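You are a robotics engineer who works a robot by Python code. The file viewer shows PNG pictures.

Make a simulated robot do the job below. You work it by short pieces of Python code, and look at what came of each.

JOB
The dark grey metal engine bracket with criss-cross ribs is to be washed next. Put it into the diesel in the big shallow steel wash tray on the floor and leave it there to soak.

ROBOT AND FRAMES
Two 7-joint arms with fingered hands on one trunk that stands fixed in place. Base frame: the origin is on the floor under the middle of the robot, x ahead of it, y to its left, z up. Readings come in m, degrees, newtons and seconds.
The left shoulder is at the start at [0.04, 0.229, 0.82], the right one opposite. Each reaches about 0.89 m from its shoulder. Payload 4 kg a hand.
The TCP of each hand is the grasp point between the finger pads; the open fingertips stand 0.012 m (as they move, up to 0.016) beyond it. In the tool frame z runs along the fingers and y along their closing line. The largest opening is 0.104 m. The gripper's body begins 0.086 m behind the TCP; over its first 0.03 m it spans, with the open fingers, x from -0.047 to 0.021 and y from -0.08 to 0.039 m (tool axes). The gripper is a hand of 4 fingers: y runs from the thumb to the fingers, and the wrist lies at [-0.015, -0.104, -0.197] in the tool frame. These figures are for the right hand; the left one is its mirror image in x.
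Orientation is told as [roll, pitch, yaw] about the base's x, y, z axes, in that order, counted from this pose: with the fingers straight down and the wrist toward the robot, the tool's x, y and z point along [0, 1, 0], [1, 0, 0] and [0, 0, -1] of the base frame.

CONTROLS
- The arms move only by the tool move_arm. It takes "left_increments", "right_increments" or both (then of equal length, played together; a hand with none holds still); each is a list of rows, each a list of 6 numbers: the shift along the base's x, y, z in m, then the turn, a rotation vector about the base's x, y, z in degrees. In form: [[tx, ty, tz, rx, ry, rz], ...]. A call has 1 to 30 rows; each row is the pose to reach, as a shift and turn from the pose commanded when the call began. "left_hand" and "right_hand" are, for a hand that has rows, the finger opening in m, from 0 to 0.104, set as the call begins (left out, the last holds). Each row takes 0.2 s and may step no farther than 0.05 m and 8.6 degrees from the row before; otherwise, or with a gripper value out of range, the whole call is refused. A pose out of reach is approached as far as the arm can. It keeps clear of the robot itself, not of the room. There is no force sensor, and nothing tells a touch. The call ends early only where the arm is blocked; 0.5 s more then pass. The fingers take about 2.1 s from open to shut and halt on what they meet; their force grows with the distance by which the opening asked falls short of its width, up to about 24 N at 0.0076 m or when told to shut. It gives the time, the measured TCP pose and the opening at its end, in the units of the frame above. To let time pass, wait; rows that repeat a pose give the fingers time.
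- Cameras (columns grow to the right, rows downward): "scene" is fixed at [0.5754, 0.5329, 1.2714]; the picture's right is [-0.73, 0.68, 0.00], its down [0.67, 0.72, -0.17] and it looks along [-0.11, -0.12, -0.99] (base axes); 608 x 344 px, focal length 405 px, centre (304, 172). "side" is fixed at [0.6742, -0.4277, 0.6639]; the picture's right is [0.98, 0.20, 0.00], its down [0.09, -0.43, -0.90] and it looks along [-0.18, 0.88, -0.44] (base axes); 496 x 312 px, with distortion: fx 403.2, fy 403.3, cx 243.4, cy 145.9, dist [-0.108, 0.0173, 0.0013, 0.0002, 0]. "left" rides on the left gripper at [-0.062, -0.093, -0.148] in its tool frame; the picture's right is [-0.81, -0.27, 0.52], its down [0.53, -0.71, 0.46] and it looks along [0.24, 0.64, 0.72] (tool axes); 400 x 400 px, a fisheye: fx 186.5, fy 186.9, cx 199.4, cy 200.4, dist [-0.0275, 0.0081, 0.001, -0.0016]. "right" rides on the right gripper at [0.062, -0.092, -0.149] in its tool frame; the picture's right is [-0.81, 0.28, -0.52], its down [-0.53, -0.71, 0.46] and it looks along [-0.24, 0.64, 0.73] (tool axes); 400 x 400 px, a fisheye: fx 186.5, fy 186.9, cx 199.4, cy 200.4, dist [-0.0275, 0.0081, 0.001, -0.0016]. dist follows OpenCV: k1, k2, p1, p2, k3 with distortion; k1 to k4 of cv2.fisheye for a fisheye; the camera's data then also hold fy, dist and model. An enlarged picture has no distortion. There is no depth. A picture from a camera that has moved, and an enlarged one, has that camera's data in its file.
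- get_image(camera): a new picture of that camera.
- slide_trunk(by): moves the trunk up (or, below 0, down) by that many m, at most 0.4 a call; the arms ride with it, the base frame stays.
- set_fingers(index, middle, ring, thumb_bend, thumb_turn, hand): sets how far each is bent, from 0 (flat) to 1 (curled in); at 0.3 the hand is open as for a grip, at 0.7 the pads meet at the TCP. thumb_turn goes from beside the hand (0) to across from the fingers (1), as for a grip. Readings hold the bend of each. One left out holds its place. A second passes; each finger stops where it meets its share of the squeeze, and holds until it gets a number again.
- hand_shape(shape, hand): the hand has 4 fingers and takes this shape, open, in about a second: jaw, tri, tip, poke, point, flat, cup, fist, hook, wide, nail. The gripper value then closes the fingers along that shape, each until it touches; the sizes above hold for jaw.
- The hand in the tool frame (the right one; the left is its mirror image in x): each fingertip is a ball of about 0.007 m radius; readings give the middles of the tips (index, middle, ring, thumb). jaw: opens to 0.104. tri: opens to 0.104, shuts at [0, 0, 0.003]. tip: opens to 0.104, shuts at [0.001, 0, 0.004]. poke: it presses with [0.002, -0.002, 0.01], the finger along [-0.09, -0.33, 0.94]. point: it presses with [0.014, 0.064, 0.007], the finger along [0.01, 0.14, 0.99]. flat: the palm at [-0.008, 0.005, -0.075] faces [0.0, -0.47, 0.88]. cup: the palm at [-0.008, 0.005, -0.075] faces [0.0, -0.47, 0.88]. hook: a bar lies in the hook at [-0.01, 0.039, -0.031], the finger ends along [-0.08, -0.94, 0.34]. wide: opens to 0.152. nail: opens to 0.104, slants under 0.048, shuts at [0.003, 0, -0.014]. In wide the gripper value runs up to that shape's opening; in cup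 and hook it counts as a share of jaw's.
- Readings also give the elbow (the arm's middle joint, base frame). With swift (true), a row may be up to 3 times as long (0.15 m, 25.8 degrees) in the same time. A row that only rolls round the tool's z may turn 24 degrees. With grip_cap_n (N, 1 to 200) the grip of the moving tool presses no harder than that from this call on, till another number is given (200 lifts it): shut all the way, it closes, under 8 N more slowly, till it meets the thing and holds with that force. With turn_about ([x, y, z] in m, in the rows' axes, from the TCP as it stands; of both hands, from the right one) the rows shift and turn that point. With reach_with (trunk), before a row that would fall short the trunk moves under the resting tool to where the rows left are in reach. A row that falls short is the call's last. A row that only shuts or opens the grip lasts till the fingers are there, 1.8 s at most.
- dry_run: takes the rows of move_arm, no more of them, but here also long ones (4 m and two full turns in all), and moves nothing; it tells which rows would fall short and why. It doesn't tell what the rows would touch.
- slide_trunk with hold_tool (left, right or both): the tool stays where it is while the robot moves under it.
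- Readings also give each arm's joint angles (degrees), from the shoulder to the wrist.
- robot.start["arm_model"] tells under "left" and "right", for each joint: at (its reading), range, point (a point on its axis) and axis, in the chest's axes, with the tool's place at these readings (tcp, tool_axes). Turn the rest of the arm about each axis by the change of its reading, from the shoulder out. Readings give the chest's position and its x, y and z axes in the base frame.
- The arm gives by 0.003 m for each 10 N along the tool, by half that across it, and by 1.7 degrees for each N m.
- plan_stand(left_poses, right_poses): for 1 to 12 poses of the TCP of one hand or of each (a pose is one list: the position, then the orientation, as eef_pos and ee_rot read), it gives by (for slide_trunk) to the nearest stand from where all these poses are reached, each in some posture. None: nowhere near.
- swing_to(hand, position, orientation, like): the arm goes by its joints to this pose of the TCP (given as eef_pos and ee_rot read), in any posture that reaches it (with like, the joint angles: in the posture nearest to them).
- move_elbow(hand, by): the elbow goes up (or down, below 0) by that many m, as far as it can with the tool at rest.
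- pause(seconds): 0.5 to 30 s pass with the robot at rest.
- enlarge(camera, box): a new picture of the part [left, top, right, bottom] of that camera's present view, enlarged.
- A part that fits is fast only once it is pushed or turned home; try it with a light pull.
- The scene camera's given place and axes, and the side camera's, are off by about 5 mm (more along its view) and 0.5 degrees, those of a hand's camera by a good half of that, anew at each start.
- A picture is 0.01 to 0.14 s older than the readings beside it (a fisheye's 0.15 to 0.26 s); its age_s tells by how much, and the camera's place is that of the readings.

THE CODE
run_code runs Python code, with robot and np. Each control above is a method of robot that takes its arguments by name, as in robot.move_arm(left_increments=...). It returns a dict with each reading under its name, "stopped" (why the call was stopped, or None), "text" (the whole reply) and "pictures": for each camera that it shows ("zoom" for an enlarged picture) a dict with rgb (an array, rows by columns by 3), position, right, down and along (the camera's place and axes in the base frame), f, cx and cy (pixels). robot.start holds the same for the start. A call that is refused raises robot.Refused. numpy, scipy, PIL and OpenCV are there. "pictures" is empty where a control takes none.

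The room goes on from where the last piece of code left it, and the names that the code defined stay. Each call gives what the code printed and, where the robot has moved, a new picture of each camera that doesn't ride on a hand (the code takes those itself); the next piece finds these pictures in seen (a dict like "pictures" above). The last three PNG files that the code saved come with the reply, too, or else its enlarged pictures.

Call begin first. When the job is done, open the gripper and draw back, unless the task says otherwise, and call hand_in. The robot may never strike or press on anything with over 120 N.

Request:
begin()

```text
The code runs in /workdir/runs/start0.
t: 0.0
left_eef_pos: [0.3588, 0.3873, 0.3282]
left_ee_rot: [0.0, 0.2, 0.0]
left_finger_gap: 0.1037
left_shape: jaw
left_bend: [0.3, 0.3, 0.3, 0.3, 0.97]
left_fingertips: [[-0.0063, 0.0577, 0.0029], [0.0107, 0.0589, 0.004], [0.0279, 0.0599, 0.0004], [0.0001, -0.0598, 0.001]]
left_joint angles: [-29.3, 39.0, 7.2, 117.3, 28.0, -49.9, 15.4]
left_elbow: [-0.0639, 0.4475, 0.5728]
right_eef_pos: [0.5495, 0.0333, 0.5191]
right_ee_rot: [-0.1, 0.0, 0.0]
right_finger_gap: 0.1038
right_shape: jaw
right_bend: [0.3, 0.3, 0.3, 0.3, 0.97]
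right_fingertips: [[0.0059, 0.058, 0.0033], [-0.0112, 0.0588, 0.0037], [-0.0277, 0.0592, -0.0003], [0.0004, -0.0592, 0.0019]]
right_joint angles: [62.4, 13.5, -73.6, 98.7, -152.6, 92.7, -106.5]
right_elbow: [0.3468, -0.2823, 0.6689]
trunk travel left (down, up): [-0.025, 0.482]
chest position: [0.0105, -0.0005, 0.8193]
chest axes: [[0.9999, 0.0004, -0.0133], [-0.0004, 1.0, 0.0], [0.0133, 0.0, 0.9999]]
at 0 s; pictures: scene, side
```

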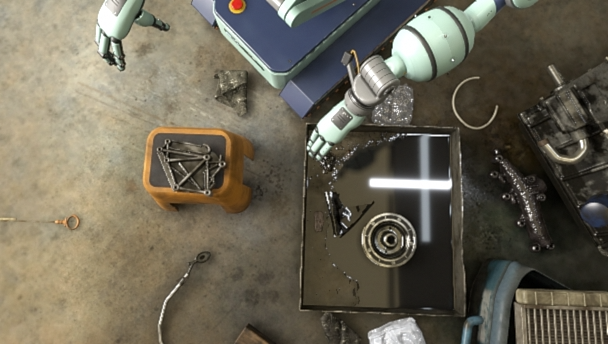

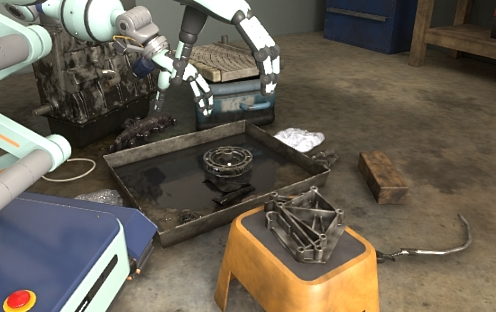

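```python
from PIL import Image
def save(p,name):
    Image.fromarray(p['rgb']).save(name)
def zoom(cam,box,name):
    r=robot.enlarge(camera=cam,box=box)
    p=r['pictures']['zoom']; save(p,name); 
    print({k:v for k,v in p.items() if k!='rgb'}, p['rgb'].shape)
    return p
z1=zoom('scene',[135,115,255,215],'z1.png')
z2=zoom('side',[240,170,380,290],'z2.png')
z3=zoom('scene',[285,110,485,330],'z3.png')
print(robot.start.keys())
print(robot.start['arm_model'])
for c,p in robot.start['pictures'].items(): print(c,{k:v for k,v in p.items() if k!='rgb'})
```

```text
{'position': array([0.5754, 0.5329, 1.2714]), 'right': array([-0.7322,  0.6811,  0.    ]), 'down': array([ 0.6714,  0.7218, -0.1683]), 'along': array([-0.1146, -0.1232, -0.9857]), 'f': 1392.2, 'cx': 679.0, 'cy': 196.1, 'age_s': 0.098} (344, 608, 3)
{'position': array([ 0.6742, -0.4277,  0.6639]), 'right': array([0.979 , 0.2038, 0.    ]), 'down': array([ 0.09  , -0.4321, -0.8973]), 'along': array([-0.1829,  0.8785, -0.4414]), 'f': 1016.6, 'cx': 75.6, 'cy': -60.8, 'age_s': 0.085} (312, 496, 3)
{'position': array([0.5754, 0.5329, 1.2714]), 'right': array([-0.7322,  0.6811,  0.    ]), 'down': array([ 0.6714,  0.7218, -0.1683]), 'along': array([-0.1146, -0.1232, -0.9857]), 'f': 632.8, 'cx': 177.3, 'cy': 96.9, 'age_s': 0.098} (344, 608, 3)
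dict_keys(['stopped', 'text', 't', 'left_eef_pos', 'left_ee_rot', 'left_finger_gap', 'left_shape', 'left_bend', 'left_fingertips', 'left_joint angles', 'left_elbow', 'right_eef_pos', 'right_ee_rot', 'right_finger_gap', 'right_shape', 'right_bend', 'right_fingertips', 'right_joint angles', 'right_elbow', 'trunk travel left (down, up)', 'chest position', 'chest axes', 'pictures', 'arm_model'])
{'left': {'at': [-29.28, 38.99, 7.18, 117.32, 27.99, -49.89, 15.37], 'range': [[-66.0, 170.0], [-23.0, 147.0], [-147.0, 147.0], [2.0, 144.0], [-164.0, 164.0], [-115.0, 115.0], [-172.0, 172.0]], 'point': [[0.0291, 0.1579, 0.0007], [0.0291, 0.2289, 0.0007], [-0.0092, 0.2939, -0.0698], [-0.0711, 0.4486, -0.2468], [0.0304, 0.4465, -0.2756], [0.2402, 0.4031, -0.2854], [0.2744, 0.4031, -0.3285]], 'axis': [[0.0, -1.0, 0.0], [0.8787, 0.0, -0.4774], [0.371, -0.6293, 0.6829], [-0.1882, -0.7711, -0.6082], [-0.9782, 0.2025, 0.0459], [-0.2074, -0.9642, -0.1652], [-0.6219, -0.0004, 0.7831]], 'slides': [False, False, False, False, False, False, False], 'tcp': [0.3496, 0.3882, -0.48], 'tool_axes': [[-0.0002, 1.0, 0.0004], [0.9997, 0.0001, 0.0255], [0.0255, 0.0004, -0.9997]]}, 'right': {'at': [62.39, 13.49, -73.64, 98.65, -152.55, 92.73, -106.52], 'range': [[-66.0, 170.0], [-23.0, 147.0], [-147.0, 147.0], [2.0, 144.0], [-164.0, 164.0], [-115.0, 115.0], [-172.0, 172.0]], 'point': [[0.0291, -0.1579, 0.0007], [0.0291, -0.2289, 0.0007], [0.1188, -0.253, -0.0447], [0.338, -0.2809, -0.146], [0.385, -0.187, -0.1368], [0.4263, 0.0184, -0.0908], [0.4606, 0.0184, -0.1339]], 'axis': [[0.0, -1.0, 0.0], [-0.4516, 0.0, -0.8922], [0.8676, -0.2333, -0.4391], [0.3747, -0.2739, 0.8858], [0.1927, 0.9575, 0.2146], [-0.7505, 0.2847, -0.5964], [0.6223, 0.0005, -0.7828]], 'slides': [False, False, False, False, False, False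, False], 'tcp': [0.5358, 0.0335, -0.2853], 'tool_axes': [[0.0, 1.0, 0.0006], [0.9997, 0.0, 0.0259], [0.0259, 0.0006, -0.9997]]}}
scene {'position': array([0.5754, 0.5329, 1.2714]), 'right': array([-0.7322,  0.6811,  0.    ]), 'down': array([ 0.6714,  0.7218, -0.1683]), 'along': array([-0.1146, -0.1232, -0.9857]), 'f': 404.7, 'cx': 304.0, 'cy': 172.0, 'age_s': 0.098}
right {'position': array([0.458 , 0.0952, 0.6674]), 'right': array([ 0.2752, -0.8106,  0.5169]), 'down': array([-0.7131, -0.5328, -0.4558]), 'along': array([ 0.6448, -0.2432, -0.7246]), 'f': 186.5, 'cx': 199.4, 'cy': 200.4, 'fy': 186.9, 'dist': array([-0.0275,  0.0081,  0.001 , -0.0016]), 'model': 'fisheye', 'age_s': 0.249}
left {'position': array([0.2653, 0.3274, 0.4783]), 'right': array([-0.2754, -0.8107, -0.5167]), 'down': array([-0.7148,  0.5321, -0.4539]), 'along': array([ 0.6428,  0.2442, -0.726 ]), 'f': 186.5, 'cx': 199.4, 'cy': 200.4, 'fy': 186.9, 'dist': array([-0.0275,  0.0081,  0.001 , -0.0016]), 'model': 'fisheye', 'age_s': 0.202}
side {'position': array([ 0.6742, -0.4277,  0.6639]), 'right': array([0.979 , 0.2038, 0.    ]), 'down': array([ 0.09  , -0.4321, -0.8973]), 'along': array([-0.1829,  0.8785, -0.4414]), 'f': 403.2, 'cx': 243.4, 'cy': 145.9, 'fy': 403.3, 'dist': array([-0.108 ,  0.0173,  0.0013,  0.0002,  0.    ]), 'model': 'radial', 'age_s': 0.085}
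at 0 s; pictures: z1.png, z2.png, z3.png
```

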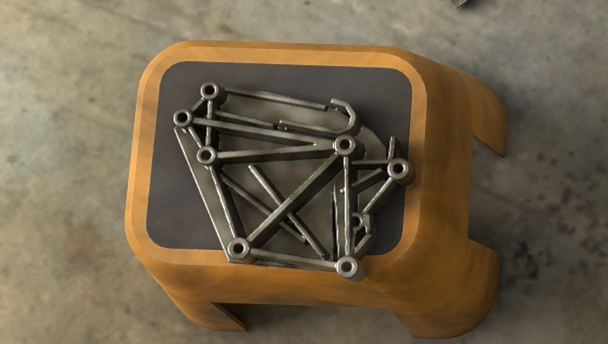

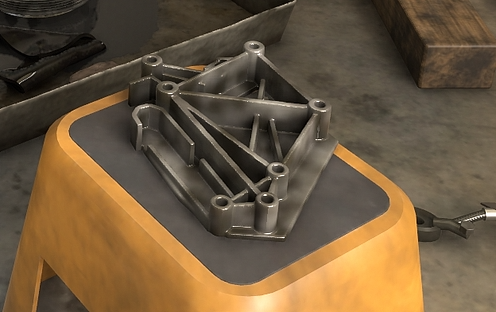

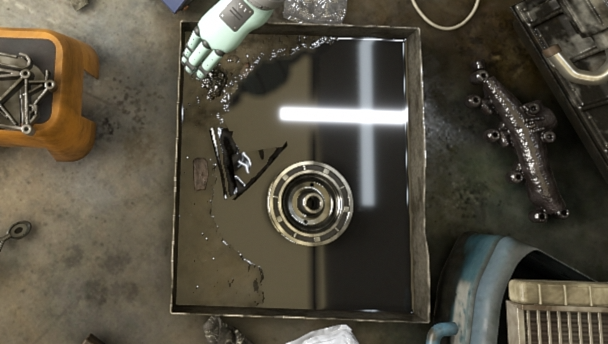

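```python
import cv2
from scipy.spatial.transform import Rotation as Rot
np.set_printoptions(precision=4,suppress=True)
def ray(p,u,v):
    fx=p['f']; fy=p.get('fy',fx)
    K=np.array([[fx,0,p['cx']],[0,fy,p['cy']],[0,0,1.]])
    pt=np.array([[[u,v]]],float)
    if p.get('model')=='fisheye': x,y=cv2.fisheye.undistortPoints(pt,K,np.array(p['dist'],float))[0,0]
    elif 'dist' in p: x,y=cv2.undistortPoints(pt,K,np.array(p['dist'],float))[0,0]
    else: x,y=(u-p['cx'])/fx,(v-p['cy'])/fy
    d=np.array(p['right'])*x+np.array(p['down'])*y+np.array(p['along'])
    return np.array(p['position']),d/np.linalg.norm(d)
def tri(*obs):
    A=np.zeros((3,3));b=np.zeros(3);rs=[]
    for p,u,v in obs:
        o,d=ray(p,u,v);M=np.eye(3)-np.outer(d,d);A+=M;b+=M@o;rs.append((o,M))
    X=np.linalg.solve(A,b)
    return X,[round(float(np.linalg.norm(M@(X-o))),4) for o,M in rs]
def onz(p,u,v,z):
    o,d=ray(p,u,v);return o+d*(z-o[2])/d[2]
def proj(p,X):
    X=np.atleast_2d(X)-np.array(p['position'])
    c=np.stack([X@np.array(p['right']),X@np.array(p['down']),X@np.array(p['along'])],1)
    fx=p['f']; fy=p.get('fy',fx)
    K=np.array([[fx,0,p['cx']],[0,fy,p['cy']],[0,0,1.]])
    if p.get('model')=='fisheye': return cv2.fisheye.projectPoints(c[None],np.zeros(3),np.zeros(3),K,np.array(p['dist'],float))[0][0]
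    return cv2.projectPoints(c,np.zeros(3),np.zeros(3),K,np.array(p.get('dist',np.zeros(5)),float))[0][:,0]
S=dict(A=(210,91),B=(183,118),C=(206,156),D=(345,145),E=(398,168),F=(238,248),G=(346,266))
T=dict(A=(222,202),B=(267,199),C=(278,169),D=(168,88),E=(152,61),F=(320,105),G=(254,46))
BS={}
for k in S:
    BS[k],e=tri((z1,*S[k]),(z2,*T[k]));print(k,BS[k],e)
sc=robot.start['pictures']['scene'];sd=robot.start['pictures']['side']
for a,b in [((305,124),(158,233)),((460,127),(103,154)),((465,316),(246,121)),((300,311),(330,170))]:
    print(tri((sc,*a),(sd,*b)))
for c in ['left','right']:
    p=robot.get_image(camera=c)['pictures'][c]; Image.fromarray(p['rgb']).resize((800,800),Image.LANCZOS).save(c+'.png')
z4=zoom('side',[95,110,345,260],'z4.png')
```

```text
A [0.6625 0.0941 0.2227] [0.0006, 0.0006]
B [0.6909 0.0981 0.2267] [0.0007, 0.0007]
C [0.6971 0.1323 0.2248] [0.0008, 0.0008]
D [0.6137 0.2007 0.2323] [0.0003, 0.0003]
E [0.5961 0.2406 0.2283] [0.0001, 0.0001]
F [0.7243 0.2053 0.2299] [0.0005, 0.0005]
G [0.6734 0.2718 0.2327] [0.0005, 0.0005]
(array([0.3261, 0.2723, 0.0619]), [0.0038, 0.0038])
(array([-0.0099,  0.6068,  0.0683]), [0.0012, 0.0012])
(array([0.3837, 1.0042, 0.0543]), [0.0027, 0.0027])
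(array([0.7172, 0.6701, 0.0577]), [0.0015, 0.0015])
{'position': array([ 0.6742, -0.4277,  0.6639]), 'right': array([0.979 , 0.2038, 0.    ]), 'down': array([ 0.09  , -0.4321, -0.8973]), 'along': array([-0.1829,  0.8785, -0.4414]), 'f': 784.5, 'cx': 295.4, 'cy': 77.8, 'age_s': 0.085} (312, 496, 3)
at 0 s; pictures: left.png, right.png, z4.png
```

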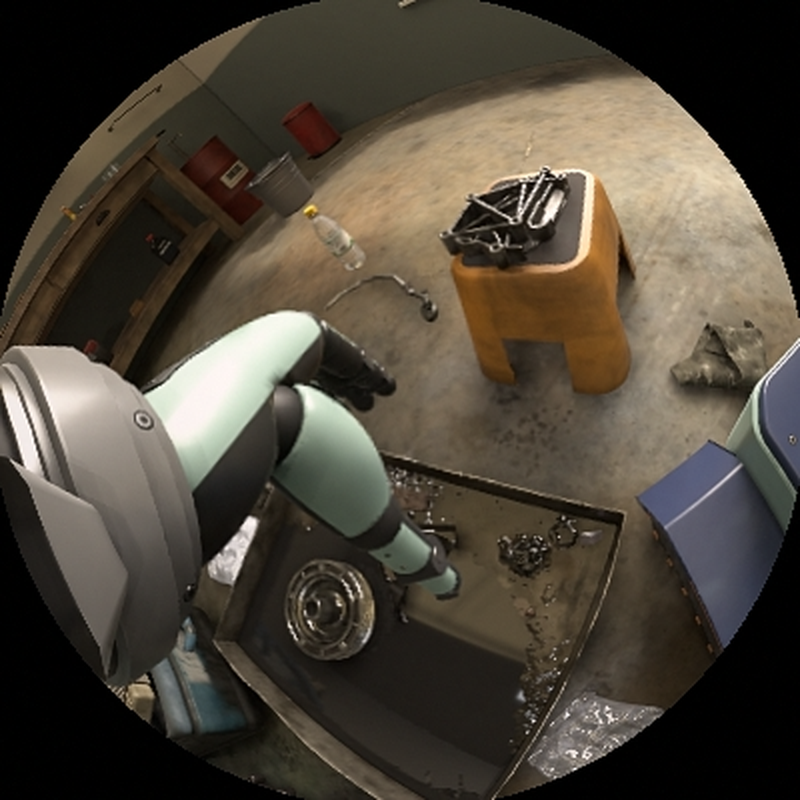

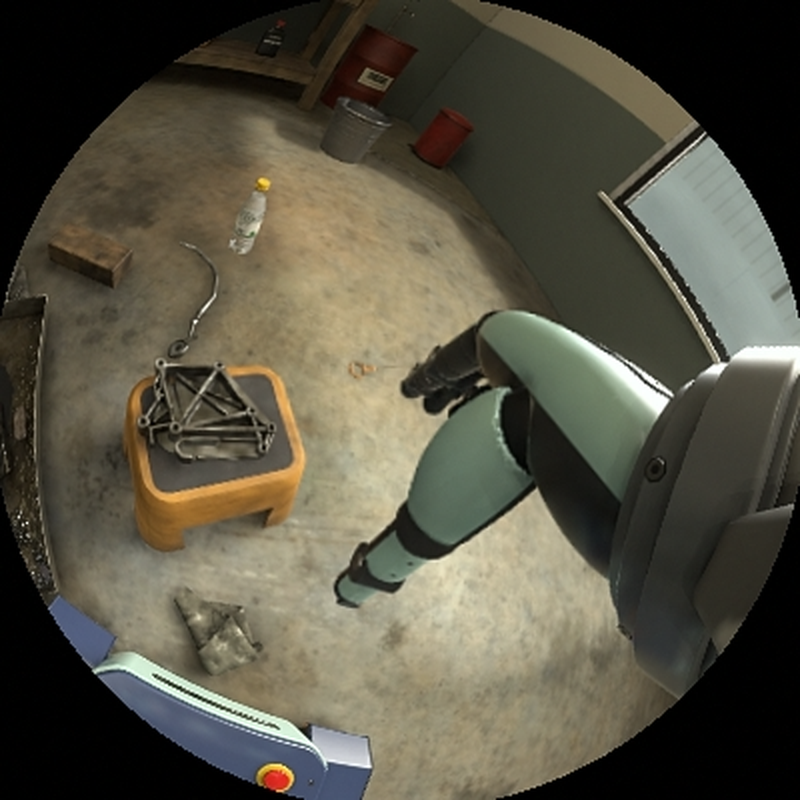

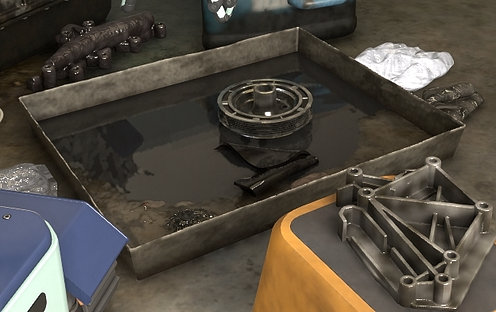

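```python
def ortho(p,x0,x1,y0,y1,z,res,name,grid=0.05):
    # up = +x, left = +y
    xs=np.arange(x1,x0,-res);ys=np.arange(y1,y0,-res)
    Xg,Yg=np.meshgrid(xs,ys,indexing='ij')
    P=np.stack([Xg.ravel(),Yg.ravel(),np.full(Xg.size,z)],1)
    uv=proj(p,P).reshape(*Xg.shape,2).astype(np.float32)
    im=cv2.remap(np.ascontiguousarray(p['rgb']),uv[...,0],uv[...,1],cv2.INTER_CUBIC)
    ov=im.copy()
    for x in np.arange(np.ceil(x0/grid)*grid,x1,grid):
        r=int(round((x1-x)/res));cv2.line(ov,(0,r),(im.shape[1],r),(0,255,255),1);cv2.putText(im,'%.2f'%x,(2,r-2),0,0.4,(255,255,0),1);cv2.putText(ov,'%.2f'%x,(2,r-2),0,0.4,(255,255,0),1)
    for y in np.arange(np.ceil(y0/grid)*grid,y1,grid):
        c=int(round((y1-y)/res));cv2.line(ov,(c,0),(c,im.shape[0]),(0,255,255),1);cv2.putText(im,'%.2f'%y,(c+2,12),0,0.4,(255,255,0),1);cv2.putText(ov,'%.2f'%y,(c+2,12),0,0.4,(255,255,0),1)
    im=cv2.addWeighted(im,0.75,ov,0.25,0)
    if name: Image.fromarray(im).save(name)
    return im
zb=robot.enlarge(camera='scene',box=[148,133,236,199])['pictures']['zoom']
ortho(zb,0.56,0.76,0.05,0.31,0.23,0.0003,'o1.png',0.02)
ortho(z3,-0.05,0.78,0.22,1.05,0.02,0.001,'o2.png',0.1)
zs=robot.enlarge(camera='side',box=[258,182,352,268])['pictures']['zoom']
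Image.fromarray(zs['rgb']).resize((992,624),Image.LANCZOS).save('zs.png')
```

```text
at 0 s; pictures: o1.png, o2.png, zs.png
```

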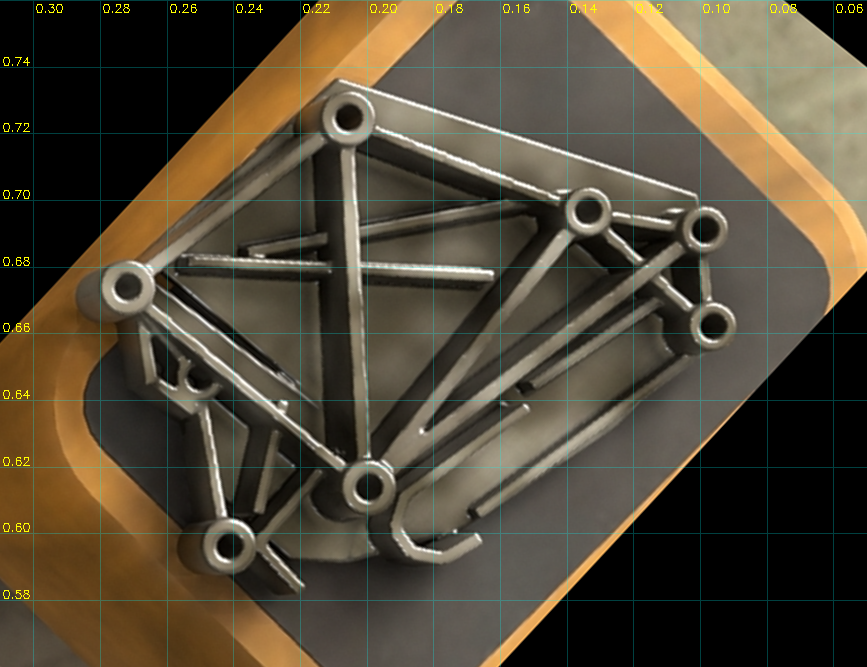

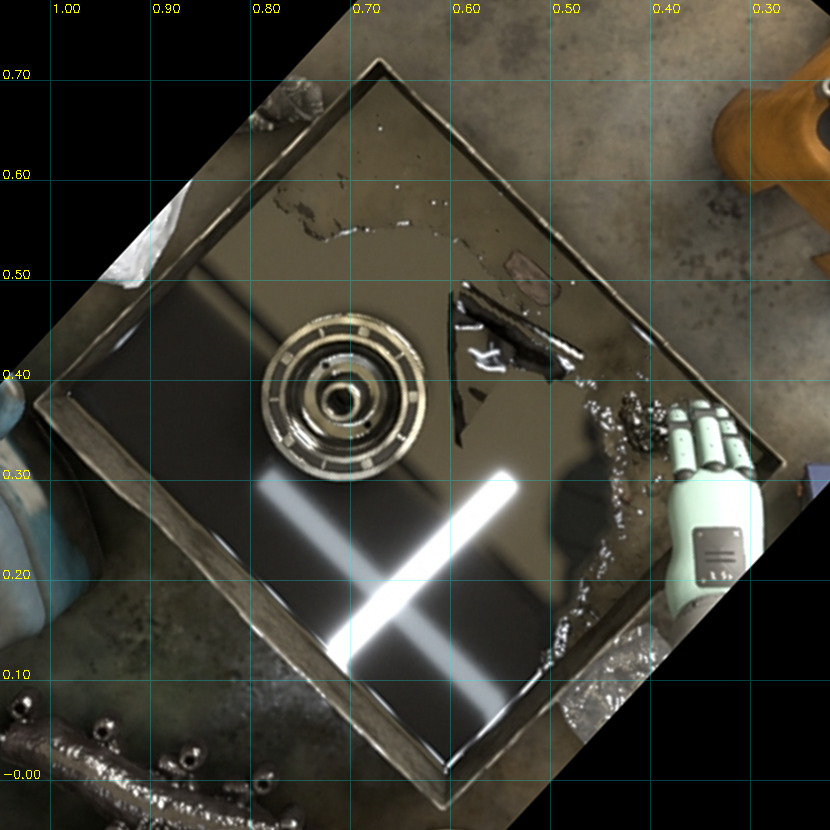

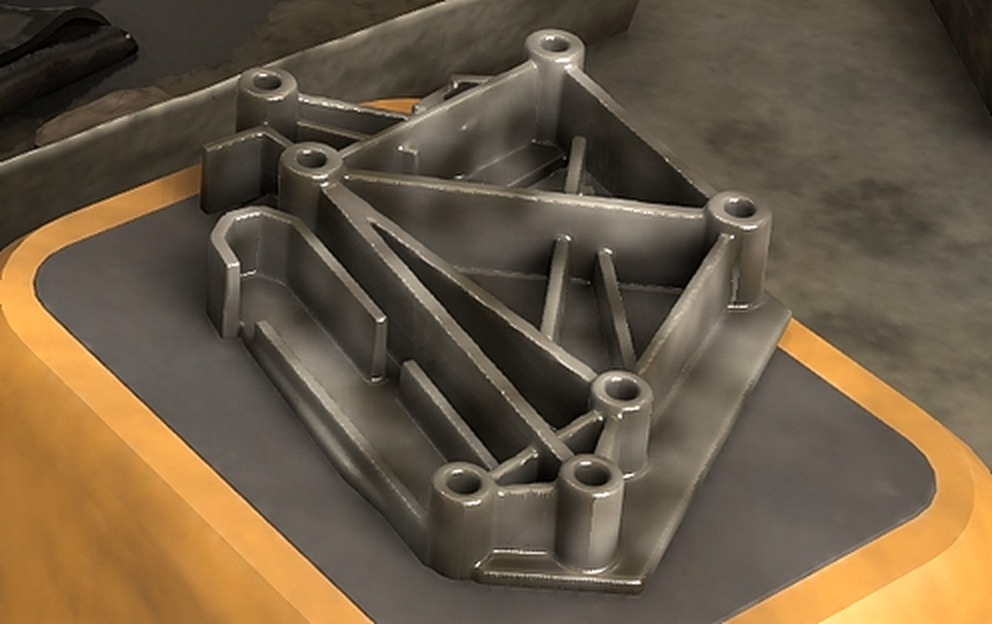

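```python
R0=np.array([[0,1,0],[1,0,0],[0,0,-1.]]).T
def Rof(rpy): return Rot.from_euler('xyz',rpy,degrees=True).as_matrix()@R0
def rpyof(R): return Rot.from_matrix(R@R0.T).as_euler('xyz',degrees=True)
last=robot.start
cmd={h:[np.array(last[h+'_eef_pos']),Rof(last[h+'_ee_rot'])] for h in ['left','right']}
def rows_to(h,pos,R,step=0.03,astep=6,start=None):
    p0,Ra=cmd[h]
    d=np.array(pos)-p0; rv=Rot.from_matrix(R@Ra.T).as_rotvec(degrees=True)
    n=int(max(1,np.ceil(np.linalg.norm(d)/step),np.ceil(np.linalg.norm(rv)/astep)))
    return [list(np.r_[d*k/n,rv*k/n]) for k in range(1,n+1)]
def show(r,h='left'):
    print('t',r['t'],'stop',r['stopped'],h,r[h+'_eef_pos'],r[h+'_ee_rot'],'gap',r[h+'_finger_gap'],'q',r[h+'_joint angles'],'elbow',r[h+'_elbow'],'chest',r['chest position'])
def go(h,pos,rpy=None,step=0.03,astep=6,hand=None,extra=0,**kw):
    global last
    R=cmd[h][1] if rpy is None else (Rof(rpy) if np.ndim(rpy)==1 else rpy)
    rows=rows_to(h,pos,R,step,astep); rows+= [rows[-1]]*extra
    assert len(rows)<=30,len(rows)
    a={h+'_increments':rows}
    if hand is not None: a[h+'_hand']=hand
    r=robot.move_arm(**a,**kw); last=r
    cmd[h]=[np.array(pos,float),R]
    if r['stopped'] or np.linalg.norm(np.array(r[h+'_eef_pos'])-pos)>0.01:
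        print('!!',r['text']); cmd[h]=[np.array(r[h+'_eef_pos']),Rof(r[h+'_ee_rot'])]
    show(r,h); return r
def dry(h,pos,rpy):
    R=Rof(rpy) if np.ndim(rpy)==1 else rpy
    r=robot.dry_run(**{h+'_increments':rows_to(h,pos,R,0.05,8)}); print(r['text']); return r
for pose in [[0.66,0.205,0.205,0,0,37],[0.66,0.205,0.205,0,0,0],[0.66,0.205,0.205,0,0,90],[0.66,0.205,0.205,0,0,-90],[0.2,0.6,0.025,0,0,60],[0.2,0.6,0.025,0,0,37],[0.2,0.6,0.025,0,0,90]]:
    r=robot.plan_stand(left_poses=[pose]); print(pose,r['text'])
dry('left',[0.66,0.205,0.205],[0,0,37])
dry('left',[0.2,0.6,0.025],[0,0,60])
```

```text
[0.66, 0.205, 0.205, 0, 0, 37] by: None
[0.66, 0.205, 0.205, 0, 0, 0] by: None
[0.66, 0.205, 0.205, 0, 0, 90] by: None
[0.66, 0.205, 0.205, 0, 0, -90] by: None
[0.2, 0.6, 0.025, 0, 0, 60] by: None
[0.2, 0.6, 0.025, 0, 0, 37] by: None
[0.2, 0.6, 0.025, 0, 0, 90] by: None
left hand would fall short: row 8 (row 8: the arm is stretched; short by 0.013 m and 1.0 degrees; no clear posture reaches the last pose from here; with reach_with the robot looks for a place from which the rows are in reach)
left fingertips at the last pose, as now bent (base frame): [[0.709, 0.236, 0.204], [0.7, 0.25, 0.203], [0.69, 0.264, 0.207], [0.612, 0.17, 0.205]]
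left hand would fall short: row 9 (row 9: the arm is stretched; short by 0.007 m and 1.0 degrees; no clear posture reaches the last pose from here; with reach_with the robot looks for a place from which the rows are in reach)
left fingertips at the last pose, as now bent (base frame): [[0.233, 0.648, 0.024], [0.219, 0.658, 0.023], [0.205, 0.667, 0.027], [0.17, 0.55, 0.025]]
at 0 s; pictures: scene, side
```

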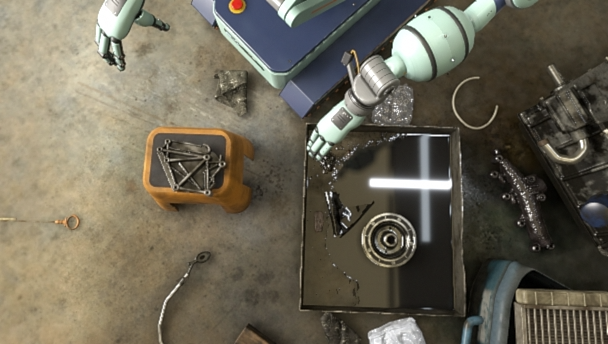

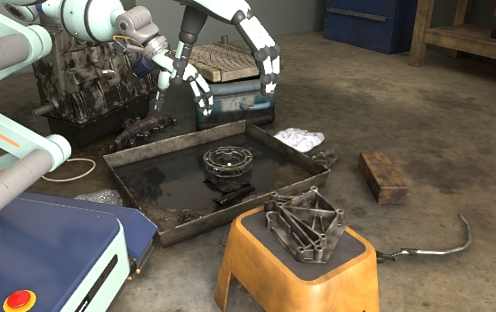

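```python
def Rlean(yaw,lean,side=0):
    # lean>0: fingers point outward (away from the wrist side); side: about tool y
    return Rot.from_euler('z',yaw,degrees=True).as_matrix()@Rot.from_euler('y',-lean,degrees=True).as_matrix()@Rot.from_euler('x',side,degrees=True).as_matrix()@R0
for pos,yaws in [([0.65,0.205,0.21],[0,20,37]),([0.2,0.58,0.025],[40,65,90])]:
  for yaw in yaws:
    for lean in [0,5,10,15,20]:
        r=robot.plan_stand(left_poses=[list(pos)+list(rpyof(Rlean(yaw,lean)))]); print(pos,yaw,lean,r['text'])
```

```text
[0.65, 0.205, 0.21] 0 0 by: None
[0.65, 0.205, 0.21] 0 5 by: None
[0.65, 0.205, 0.21] 0 10 by: None
[0.65, 0.205, 0.21] 0 15 by: None
[0.65, 0.205, 0.21] 0 20 by: None
[0.65, 0.205, 0.21] 20 0 by: None
[0.65, 0.205, 0.21] 20 5 by: None
[0.65, 0.205, 0.21] 20 10 by: None
[0.65, 0.205, 0.21] 20 15 by: None
[0.65, 0.205, 0.21] 20 20 by: None
[0.65, 0.205, 0.21] 37 0 by: None
[0.65, 0.205, 0.21] 37 5 by: None
[0.65, 0.205, 0.21] 37 10 by: None
[0.65, 0.205, 0.21] 37 15 by: None
[0.65, 0.205, 0.21] 37 20 by: None
[0.2, 0.58, 0.025] 40 0 by: None
[0.2, 0.58, 0.025] 40 5 by: None
[0.2, 0.58, 0.025] 40 10 by: None
[0.2, 0.58, 0.025] 40 15 by: None
[0.2, 0.58, 0.025] 40 20 by: None
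[0.2, 0.58, 0.025] 65 0 by: None
[0.2, 0.58, 0.025] 65 5 by: None
[0.2, 0.58, 0.025] 65 10 by: None
[0.2, 0.58, 0.025] 65 15 by: None
[0.2, 0.58, 0.025] 65 20 by: None
[0.2, 0.58, 0.025] 90 0 by: None
[0.2, 0.58, 0.025] 90 5 by: None
[0.2, 0.58, 0.025] 90 10 by: None
[0.2, 0.58, 0.025] 90 15 by: None
[0.2, 0.58, 0.025] 90 20 by: None
at 0 s; pictures: scene, side
```

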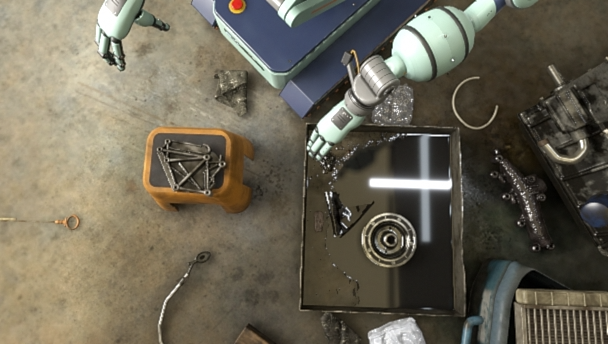

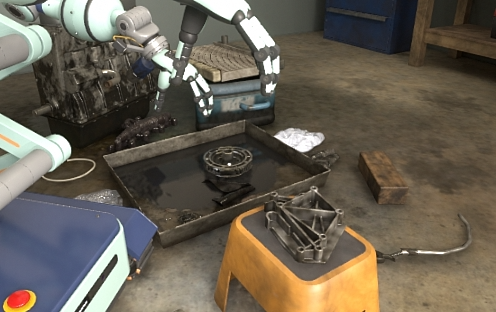

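```python
dry('right',[0.50,-0.18,0.55],[0,0,0])
go('right',[0.50,-0.18,0.55],[0,0,0])
r=robot.slide_trunk(by=-0.025); print(r['text']); last=r
cmd={h:[np.array(last[h+'_eef_pos']),Rof(last[h+'_ee_rot'])] for h in ['left','right']}
def dry1(h,pos,rpy):
    R=Rof(rpy) if np.ndim(rpy)==1 else rpy
    r=robot.dry_run(**{h+'_increments':rows_to(h,pos,R,1,180)}); return r['text'].split('\n')[0]
for pos,yaws in [([0.65,0.205,0.21],[0,37]),([0.2,0.58,0.025],[65])]:
  for yaw in yaws:
    for lean in [0,10,20]:
        print(pos,yaw,lean,dry1('left',pos,Rlean(yaw,lean)))
```

```text
every row is in reach
right fingertips at the last pose, as now bent (base frame): [[0.557, -0.174, 0.548], [0.558, -0.191, 0.547], [0.558, -0.208, 0.551], [0.44, -0.18, 0.549]]
t 2.7 stop None right [0.4987, -0.1803, 0.5522] [-0.1, 0.1, 0.0] gap 0.1039 q [62.9, 51.8, -70.5, 126.5, -140.1, 84.7, -109.9] elbow [0.2532, -0.4807, 0.7226] chest [0.01, 0.0003, 0.8198]
t: 3.7
left_eef_pos: [0.359, 0.3881, 0.306]
left_ee_rot: [0.0, 0.2, 0.0]
left_finger_gap: 0.1037
left_shape: jaw
left_bend: [0.3, 0.3, 0.3, 0.3, 0.97]
left_fingertips: [[-0.0063, 0.0577, 0.0029], [0.0107, 0.0589, 0.004], [0.0279, 0.0599, 0.0004], [0.0001, -0.0598, 0.001]]
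left_joint angles: [-29.0, 39.0, 6.9, 117.0, 27.9, -49.8, 15.4]
left_elbow: [-0.0629, 0.4491, 0.5522]
right_eef_pos: [0.4992, -0.18, 0.5294]
right_ee_rot: [-0.1, 0.1, 0.0]
right_finger_gap: 0.1039
right_shape: jaw
right_bend: [0.3, 0.3, 0.3, 0.3, 0.97]
right_fingertips: [[0.0059, 0.058, 0.0033], [-0.0112, 0.0588, 0.0037], [-0.0277, 0.0592, -0.0003], [0.0004, -0.0592, 0.0019]]
right_joint angles: [61.7, 51.5, -69.4, 126.4, -140.6, 85.0, -110.5]
right_elbow: [0.2538, -0.4805, 0.6945]
trunk travel left (down, up): [0.0, 0.507]
chest position: [0.0098, 0.0002, 0.7976]
chest axes: [[0.9999, 0.0001, -0.0133], [-0.0001, 1.0, 0.0], [0.0133, 0.0, 0.9999]]
[0.65, 0.205, 0.21] 0 0 every row is in reach
[0.65, 0.205, 0.21] 0 10 every row is in reach
[0.65, 0.205, 0.21] 0 20 every row is in reach
[0.65, 0.205, 0.21] 37 0 every row is in reach
[0.65, 0.205, 0.21] 37 10 every row is in reach
[0.65, 0.205, 0.21] 37 20 every row is in reach
[0.2, 0.58, 0.025] 65 0 every row is in reach
[0.2, 0.58, 0.025] 65 10 every row is in reach
[0.2, 0.58, 0.025] 65 20 every row is in reach
at 4 s; pictures: scene, side
```

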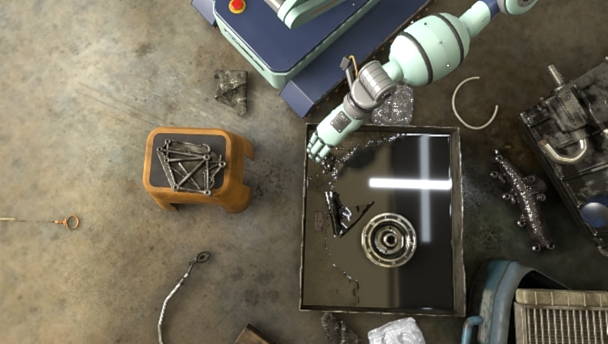

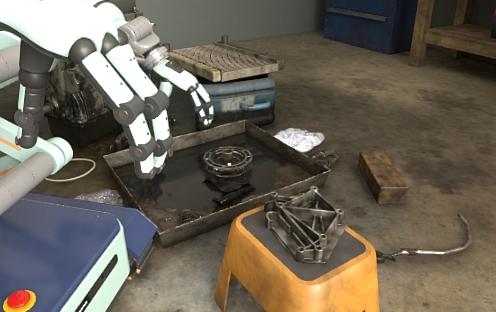

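```python
dry('right',[0.36,-0.33,0.58],[0,0,0])
go('right',[0.36,-0.33,0.58],[0,0,0])
go('left',[0.50,0.33,0.34],[0,0,10])
def cam(c,name=None,scale=2):
    p=robot.get_image(camera=c)['pictures'][c]
    if name: Image.fromarray(p['rgb']).resize((p['rgb'].shape[1]*scale,p['rgb'].shape[0]*scale),Image.LANCZOS).save(name)
    return p
def zoomat(c,X,half,name,scale=2):
    p=robot.get_image(camera=c)['pictures'][c]
    u,v=proj(p,X)[0]; H,W=p['rgb'].shape[:2]
    hv=half*H/W
    box=[int(max(0,u-half)),int(max(0,v-hv)),int(min(W,u+half)),int(min(H,v+hv))]
    z=robot.enlarge(camera=c,box=box)['pictures']['zoom']
    if name: Image.fromarray(z['rgb']).resize((z['rgb'].shape[1]*scale,z['rgb'].shape[0]*scale),Image.LANCZOS).save(name)
    return z
robot.pause(seconds=0.5)
L1=cam('left','l1.png')
L1z=zoomat('left',[0.66,0.19,0.22],65,'l1z.png')
print({k:v for k,v in L1z.items() if k!='rgb'})
```

```text
right hand would fall short: row 4, 5 (row 4: joint 4 at its end (1 is at the shoulder); short by 0.011 m and 0.0 degrees; the last pose is in reach with the trunk moved by 0.1 m; with reach_with the robot looks for a place from which the rows are in reach)
right fingertips at the last pose, as now bent (base frame): [[0.417, -0.324, 0.577], [0.418, -0.341, 0.576], [0.418, -0.358, 0.58], [0.3, -0.33, 0.578]]
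!! t: 5.4
left_eef_pos: [0.3589, 0.3881, 0.3056]
left_ee_rot: [0.0, 0.2, 0.0]
left_finger_gap: 0.1037
left_shape: jaw
left_bend: [0.3, 0.3, 0.3, 0.3, 0.97]
left_fingertips: [[-0.0063, 0.0577, 0.0029], [0.0107, 0.0589, 0.004], [0.0279, 0.0599, 0.0004], [0.0001, -0.0598, 0.001]]
left_joint angles: [-29.1, 39.0, 6.9, 117.0, 27.9, -49.8, 15.4]
left_elbow: [-0.0629, 0.4491, 0.5522]
right_eef_pos: [0.3952, -0.2921, 0.5673]
right_ee_rot: [0.5, 0.2, 0.2]
right_finger_gap: 0.1039
right_shape: jaw
right_bend: [0.3, 0.3, 0.3, 0.3, 0.97]
right_fingertips: [[0.0059, 0.058, 0.0033], [-0.0112, 0.0588, 0.0037], [-0.0277, 0.0592, -0.0003], [0.0004, -0.0592, 0.0019]]
right_joint angles: [57.9, 84.0, -63.8, 145.4, -130.3, 71.8, -113.5]
right_elbow: [0.0999, -0.5689, 0.7745]
right hand out of reach, approached as far as the arm can: row 7 (row 7: joint 4 at its end (1 is at the shoulder); short by 0.027 m and 0.0 degrees)
right joints allow a turn about the tool's z of: [0.0, -30.0]
trunk travel left (down, up): [0.0, 0.507]
chest position: [0.0098, 0.0002, 0.7976]
chest axes: [[0.9999, -0.0001, -0.0133], [0.0001, 1.0, 0.0], [0.0133, 0.0, 0.9999]]
t 5.4 stop None right [0.3952, -0.2921, 0.5673] [0.5, 0.2, 0.2] gap 0.1039 q [57.9, 84.0, -63.8, 145.4, -130.3, 71.8, -113.5] elbow [0.0999, -0.5689, 0.7745] chest [0.0098, 0.0002, 0.7976]
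t 7.7 stop None left [0.5017, 0.3304, 0.3416] [0.0, -0.3, 10.1] gap 0.1036 q [1.9, 27.8, -6.2, 107.1, 13.5, -69.1, 24.7] elbow [0.0826, 0.3888, 0.491] chest [0.0098, 0.0002, 0.7976]
{'position': array([0.4205, 0.2539, 0.4895]), 'right': array([-0.1276, -0.8455, -0.5185]), 'down': array([-0.7934,  0.4007, -0.4582]), 'along': array([ 0.5951,  0.3529, -0.722 ]), 'f': 321.8, 'cx': -37.7, 'cy': 346.4, 'age_s': 0.215}
at 8 s; pictures: scene, side, l1.png, l1z.png
```

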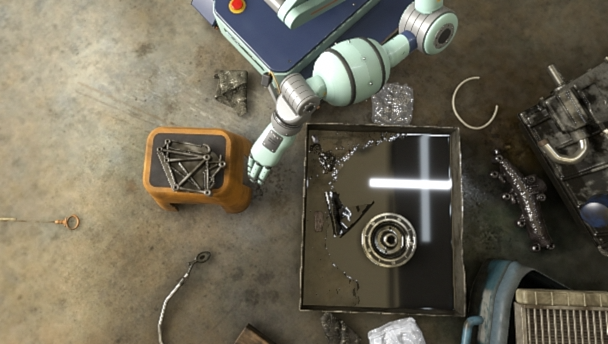

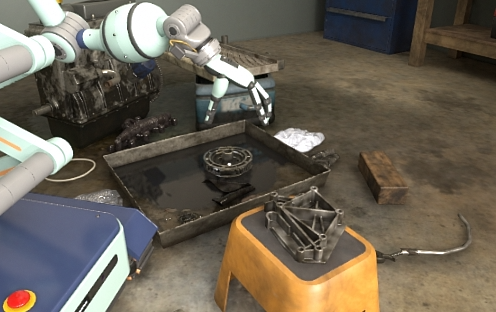

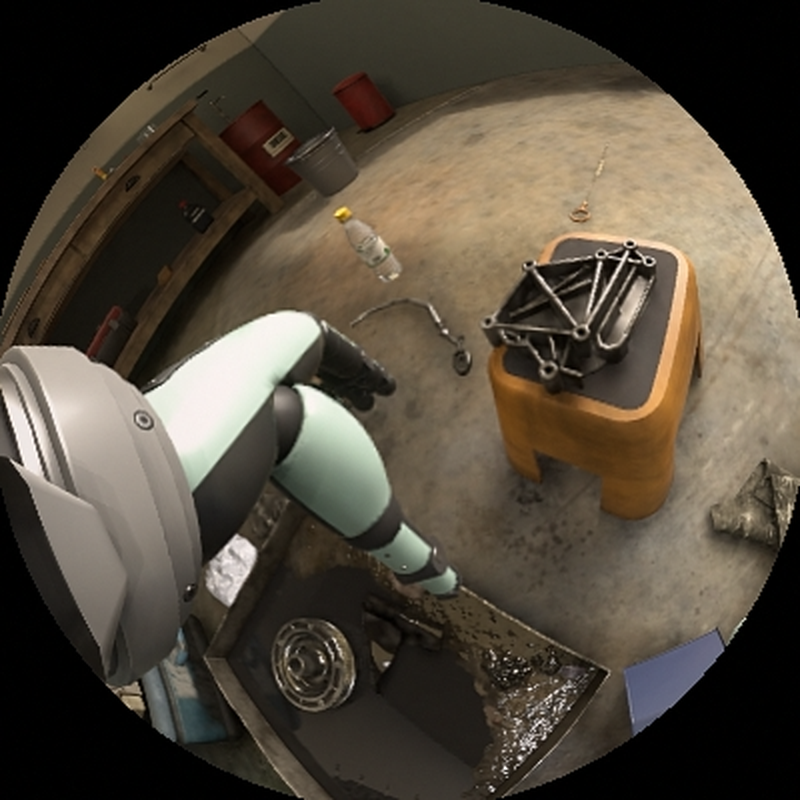

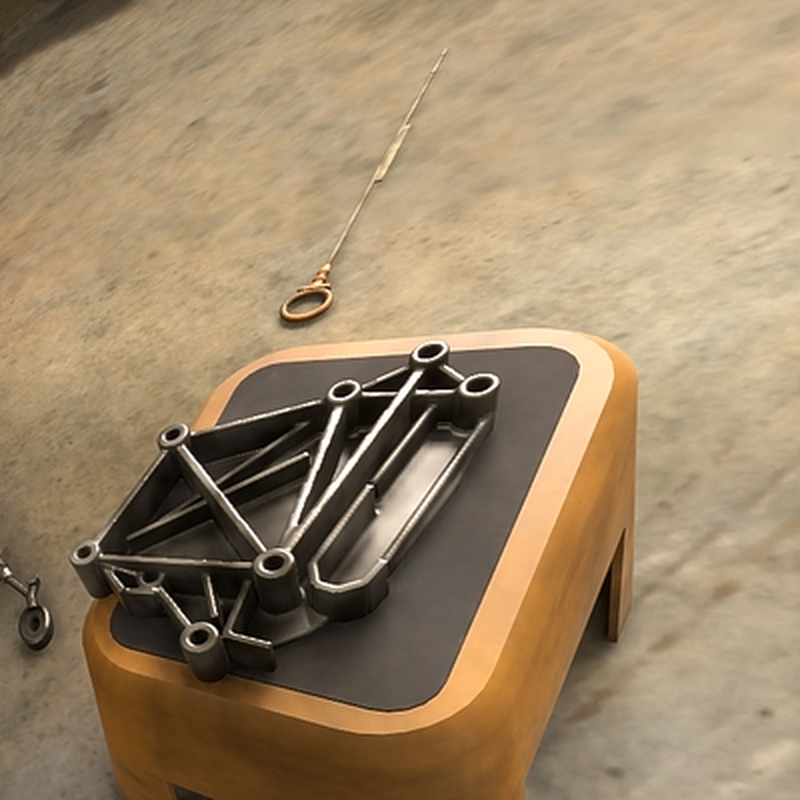

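```python
print(dry1('left',[0.65,0.21,0.31],[0,0,37]))
go('left',[0.65,0.21,0.31],[0,0,37],step=0.025)
robot.pause(seconds=0.5)
L2=cam('left','l2.png')
L2z=zoomat('left',[0.66,0.19,0.22],75,'l2z.png')
```

```text
every row is in reach
t 10.3 stop None left [0.6481, 0.2105, 0.3094] [0.2, -0.1, 36.8] gap 0.1036 q [32.7, 7.2, -25.7, 66.4, -12.8, -73.8, 60.7] elbow [0.2465, 0.2589, 0.5206] chest [0.0097, -0.0003, 0.7947]
at 11 s; pictures: scene, side, l2.png, l2z.png
```

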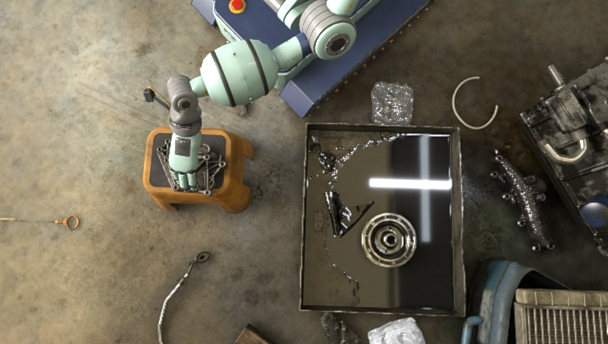

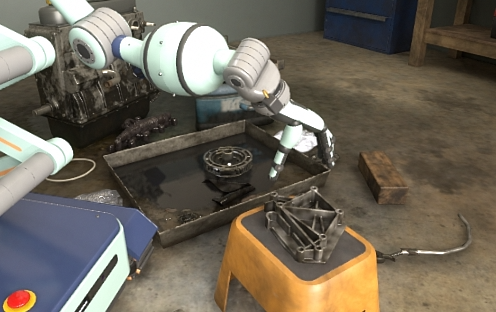

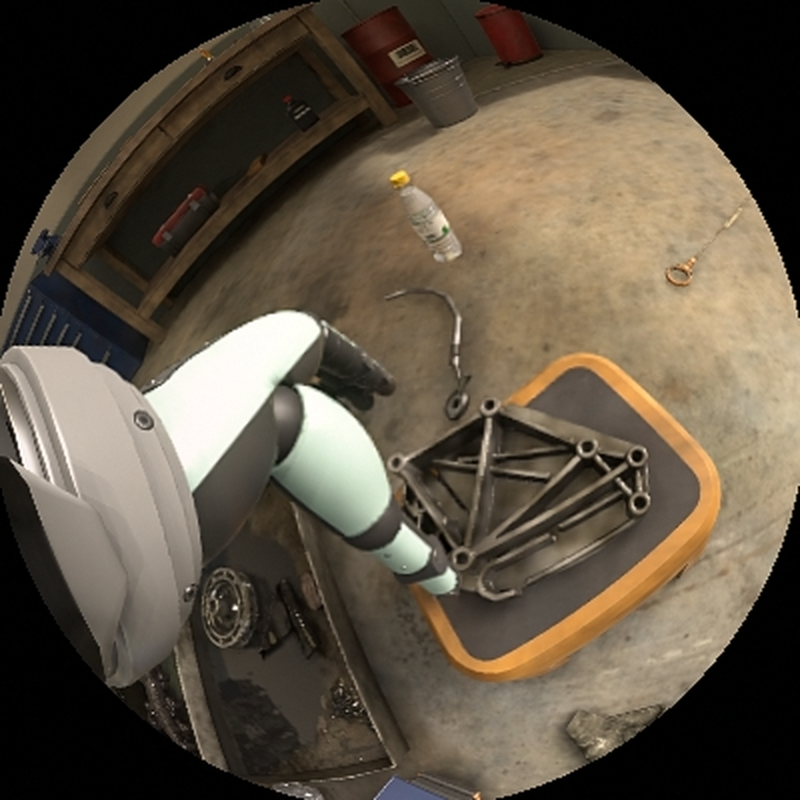

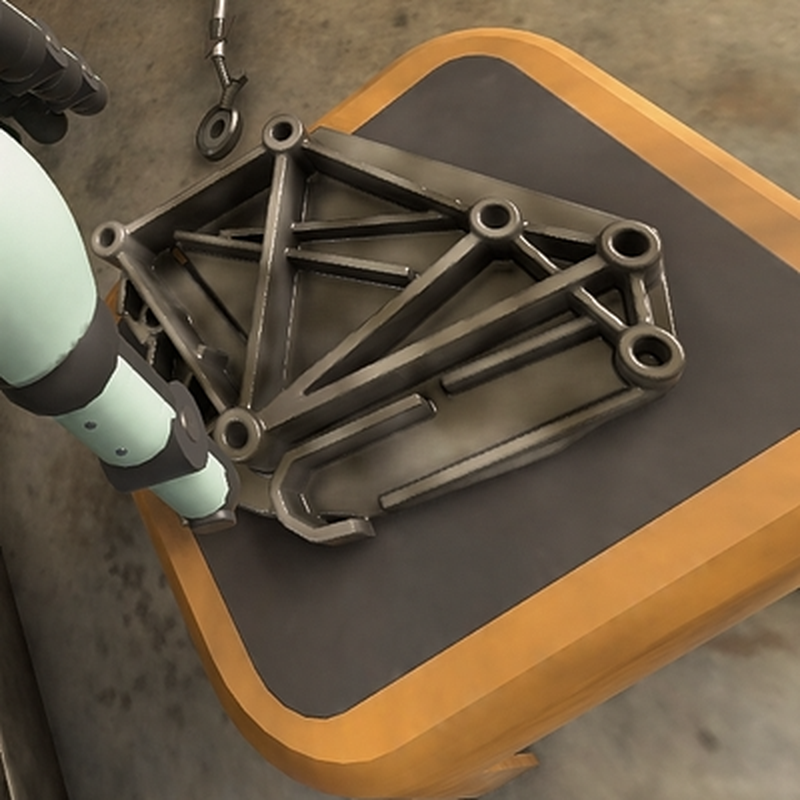

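```python
def h(u,v,s=2): return ((u+0.5)/s-0.5,(v+0.5)/s-0.5)
P1=dict(A=(479,384),B=(430,352),C=(343,390),D=(274,561),E=(199,636),F=(173,434),G=(86,551),Uend=(372,484),Uhook=(386,560),Low1=(389,555))
P2=dict(A=(650,351),B=(629,242),C=(495,216),D=(237,433),F=(283,131),G=(107,238),Uend=(424,399),Uhook=(362,525),Low1=(386,500),Mid=(446,384),X1=(409,271))
P3=dict(A=(462,481),B=(589,473),C=(621,387),D=(310,159),E=(267,81),F=(738,207),G=(555,44),Uend=(381,319),Uhook=(232,263),Low1=(261,324),Mid=(408,364),X1=(604,253))
Q={}
for k in P3:
    if k in P1 and k in P2:
        X,e=tri((L1z,*h(*P1[k])),(L2z,*h(*P2[k])));print(k,'hand',X,e);Q[k]=X
    obs=[(zs,*h(*P3[k]))]+([(L1z,*h(*P1[k]))] if k in P1 else [])+([(L2z,*h(*P2[k]))] if k in P2 else [])
    print(k,'all',*tri(*obs))
# stool top corner and base plate corner
print('plate corner',tri((zs,*h(790,313)),(L2z,*h(319,128))))
print('plate corner',tri((zs,*h(641,580)),(L2z,*h(660,226))))
zt=zoom('scene',[296,116,400,200],'zt.png')
```

```text
A hand [0.6624 0.0951 0.2246] [0.0004, 0.0004]
A all [0.6622 0.0946 0.2236] [0.0012, 0.0011, 0.0001]
B hand [0.6913 0.0991 0.2274] [0.0002, 0.0002]
B all [0.6907 0.0989 0.2272] [0.0013, 0.0008, 0.0005]
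C hand [0.6972 0.1331 0.2259] [0.0006, 0.0006]
C all [0.6967 0.133  0.2258] [0.001, 0.001, 0.0003]
D hand [0.6141 0.2008 0.2337] [0.0004, 0.0004]
D all [0.6135 0.2007 0.2338] [0.0011, 0.0008, 0.0004]
E all [0.596  0.2414 0.2299] [0.0005, 0.0005]
F hand [0.7244 0.2065 0.2302] [0.0005, 0.0005]
F all [0.7237 0.2063 0.2305] [0.0007, 0.0008, 0.0004]
G hand [0.6726 0.2719 0.2332] [0.0001, 0.0001]
G all [0.6728 0.272  0.2329] [0.0002, 0.0002, 0.0002]
Uend hand [0.6382 0.1493 0.2231] [0.0007, 0.0007]
Uend all [0.6376 0.1494 0.2237] [0.0006, 0.0009, 0.0007]
Uhook hand [0.5997 0.1632 0.221 ] [0.0007, 0.0007]
Uhook all [0.5985 0.1634 0.2236] [0.0012, 0.001, 0.0016]
Low1 hand [0.6076 0.1587 0.2124] [0.0, 0.0]
Low1 all [0.6073 0.1584 0.2114] [0.0013, 0.0009, 0.0005]
Mid all [0.6446 0.1445 0.2147] [0.0, 0.0]
X1 all [0.6805 0.1548 0.2433] [0.0095, 0.0095]
plate corner (array([0.7396, 0.2029, 0.2015]), [0.0003, 0.0003])
plate corner (array([0.7041, 0.0905, 0.2051]), [0.0008, 0.0008])
{'position': array([0.5754, 0.5329, 1.2714]), 'right': array([-0.7322,  0.6811,  0.    ]), 'down': array([ 0.6714,  0.7218, -0.1683]), 'along': array([-0.1146, -0.1232, -0.9857]), 'f': 1657.4, 'cx': 123.8, 'cy': 229.3, 'age_s': 0.103} (344, 608, 3)
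at 11 s; pictures: zt.png
```

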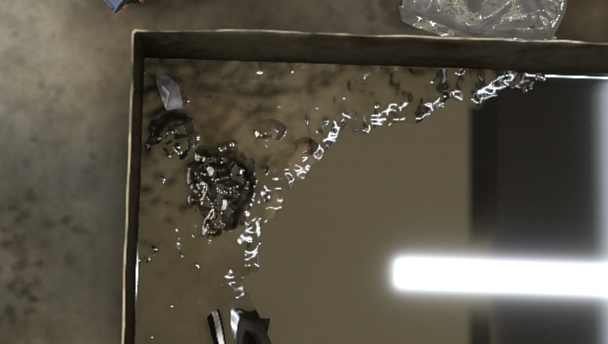

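```python
yawg=38.0
nv=np.array([np.cos(np.radians(yawg)),np.sin(np.radians(yawg)),0]);tv=np.array([nv[1],-nv[0],0])
def NT(n,t,z): return nv*n+tv*t+np.array([0,0,z])
def toNT(X): return np.array([X@nv,X@tv,X[2]])
for k,X in Q.items(): print(k,toNT(X))
def orthoNT(p,n0,n1,t0,t1,z,res,name,grid=0.01,marks=[]):
    ns=np.arange(n1,n0,-res);ts=np.arange(t0,t1,res)
    Ng,Tg=np.meshgrid(ns,ts,indexing='ij')
    P=Ng.ravel()[:,None]*nv+Tg.ravel()[:,None]*tv+np.array([0,0,z])
    uv=proj(p,P).reshape(*Ng.shape,2).astype(np.float32)
    im=cv2.remap(np.ascontiguousarray(p['rgb']),uv[...,0],uv[...,1],cv2.INTER_CUBIC)
    im=(255*(im/255.)**0.7).astype(np.uint8)
    ov=im.copy()
    for x in np.arange(np.ceil(n0/grid)*grid,n1,grid):
        r=int(round((n1-x)/res));cv2.line(ov,(0,r),(im.shape[1],r),(0,255,255),1)
        for I in (im,ov): cv2.putText(I,'%.2f'%x,(2,r-2),0,0.4,(255,0,0),1)
    for y in np.arange(np.ceil(t0/grid)*grid,t1,grid):
        c=int(round((y-t0)/res));cv2.line(ov,(c,0),(c,im.shape[0]),(0,255,255),1)
        for I in (im,ov): cv2.putText(I,'%.2f'%y,(c+2,12),0,0.4,(255,0,0),1)
    im=cv2.addWeighted(im,0.8,ov,0.2,0)
    Image.fromarray(im).save(name)
orthoNT(L2z,0.56,0.73,0.15,0.37,0.223,0.00022,'o1.png')
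r=robot.hand_shape(shape='wide',hand='left');print(r['left_finger_gap'],r['left_bend'],r['left_fingertips'])
r=go('left',cmd['left'][0],hand=0.122,extra=5);print(r['left_finger_gap'],r['left_bend'],r['left_fingertips'])
zz=zoomat('side',[0.65,0.21,0.29],85,'zs.png')
zr=zoomat('right',[0.65,0.21,0.29],50,'zr.png')
```

```text
A [0.5805 0.3329 0.2246]
B [0.6057 0.3475 0.2274]
C [0.6313 0.3243 0.2259]
D [0.6076 0.2199 0.2337]
F [0.698  0.2833 0.2302]
G [0.6974 0.1998 0.2332]
Uend [0.5949 0.2753 0.2231]
Uhook [0.573  0.2406 0.221 ]
Low1 [0.5765 0.249  0.2124]
0.151 [0.15, 0.17, 0.14, 0.0, 1.0] [[-0.0063, 0.0821, -0.0142], [0.0113, 0.0821, -0.0117], [0.0278, 0.0822, -0.0146], [-0.0005, -0.0834, -0.0134]]
t 14.1 stop None left [0.6491, 0.2093, 0.3102] [0.1, 0.0, 36.8] gap 0.1225 q [32.7, 7.2, -25.7, 66.5, -12.8, -73.8, 60.6] elbow [0.2492, 0.2583, 0.5224] chest [0.0099, -0.0004, 0.7947]
0.1225 [0.25, 0.25, 0.24, 0.0, 1.0] [[-0.0059, 0.0679, -0.0019], [0.0109, 0.0686, -0.0013], [0.0281, 0.0693, -0.0054], [-0.001, -0.0689, -0.0052]]
at 14 s; pictures: scene, side, o1.png, zs.png, zr.png
```

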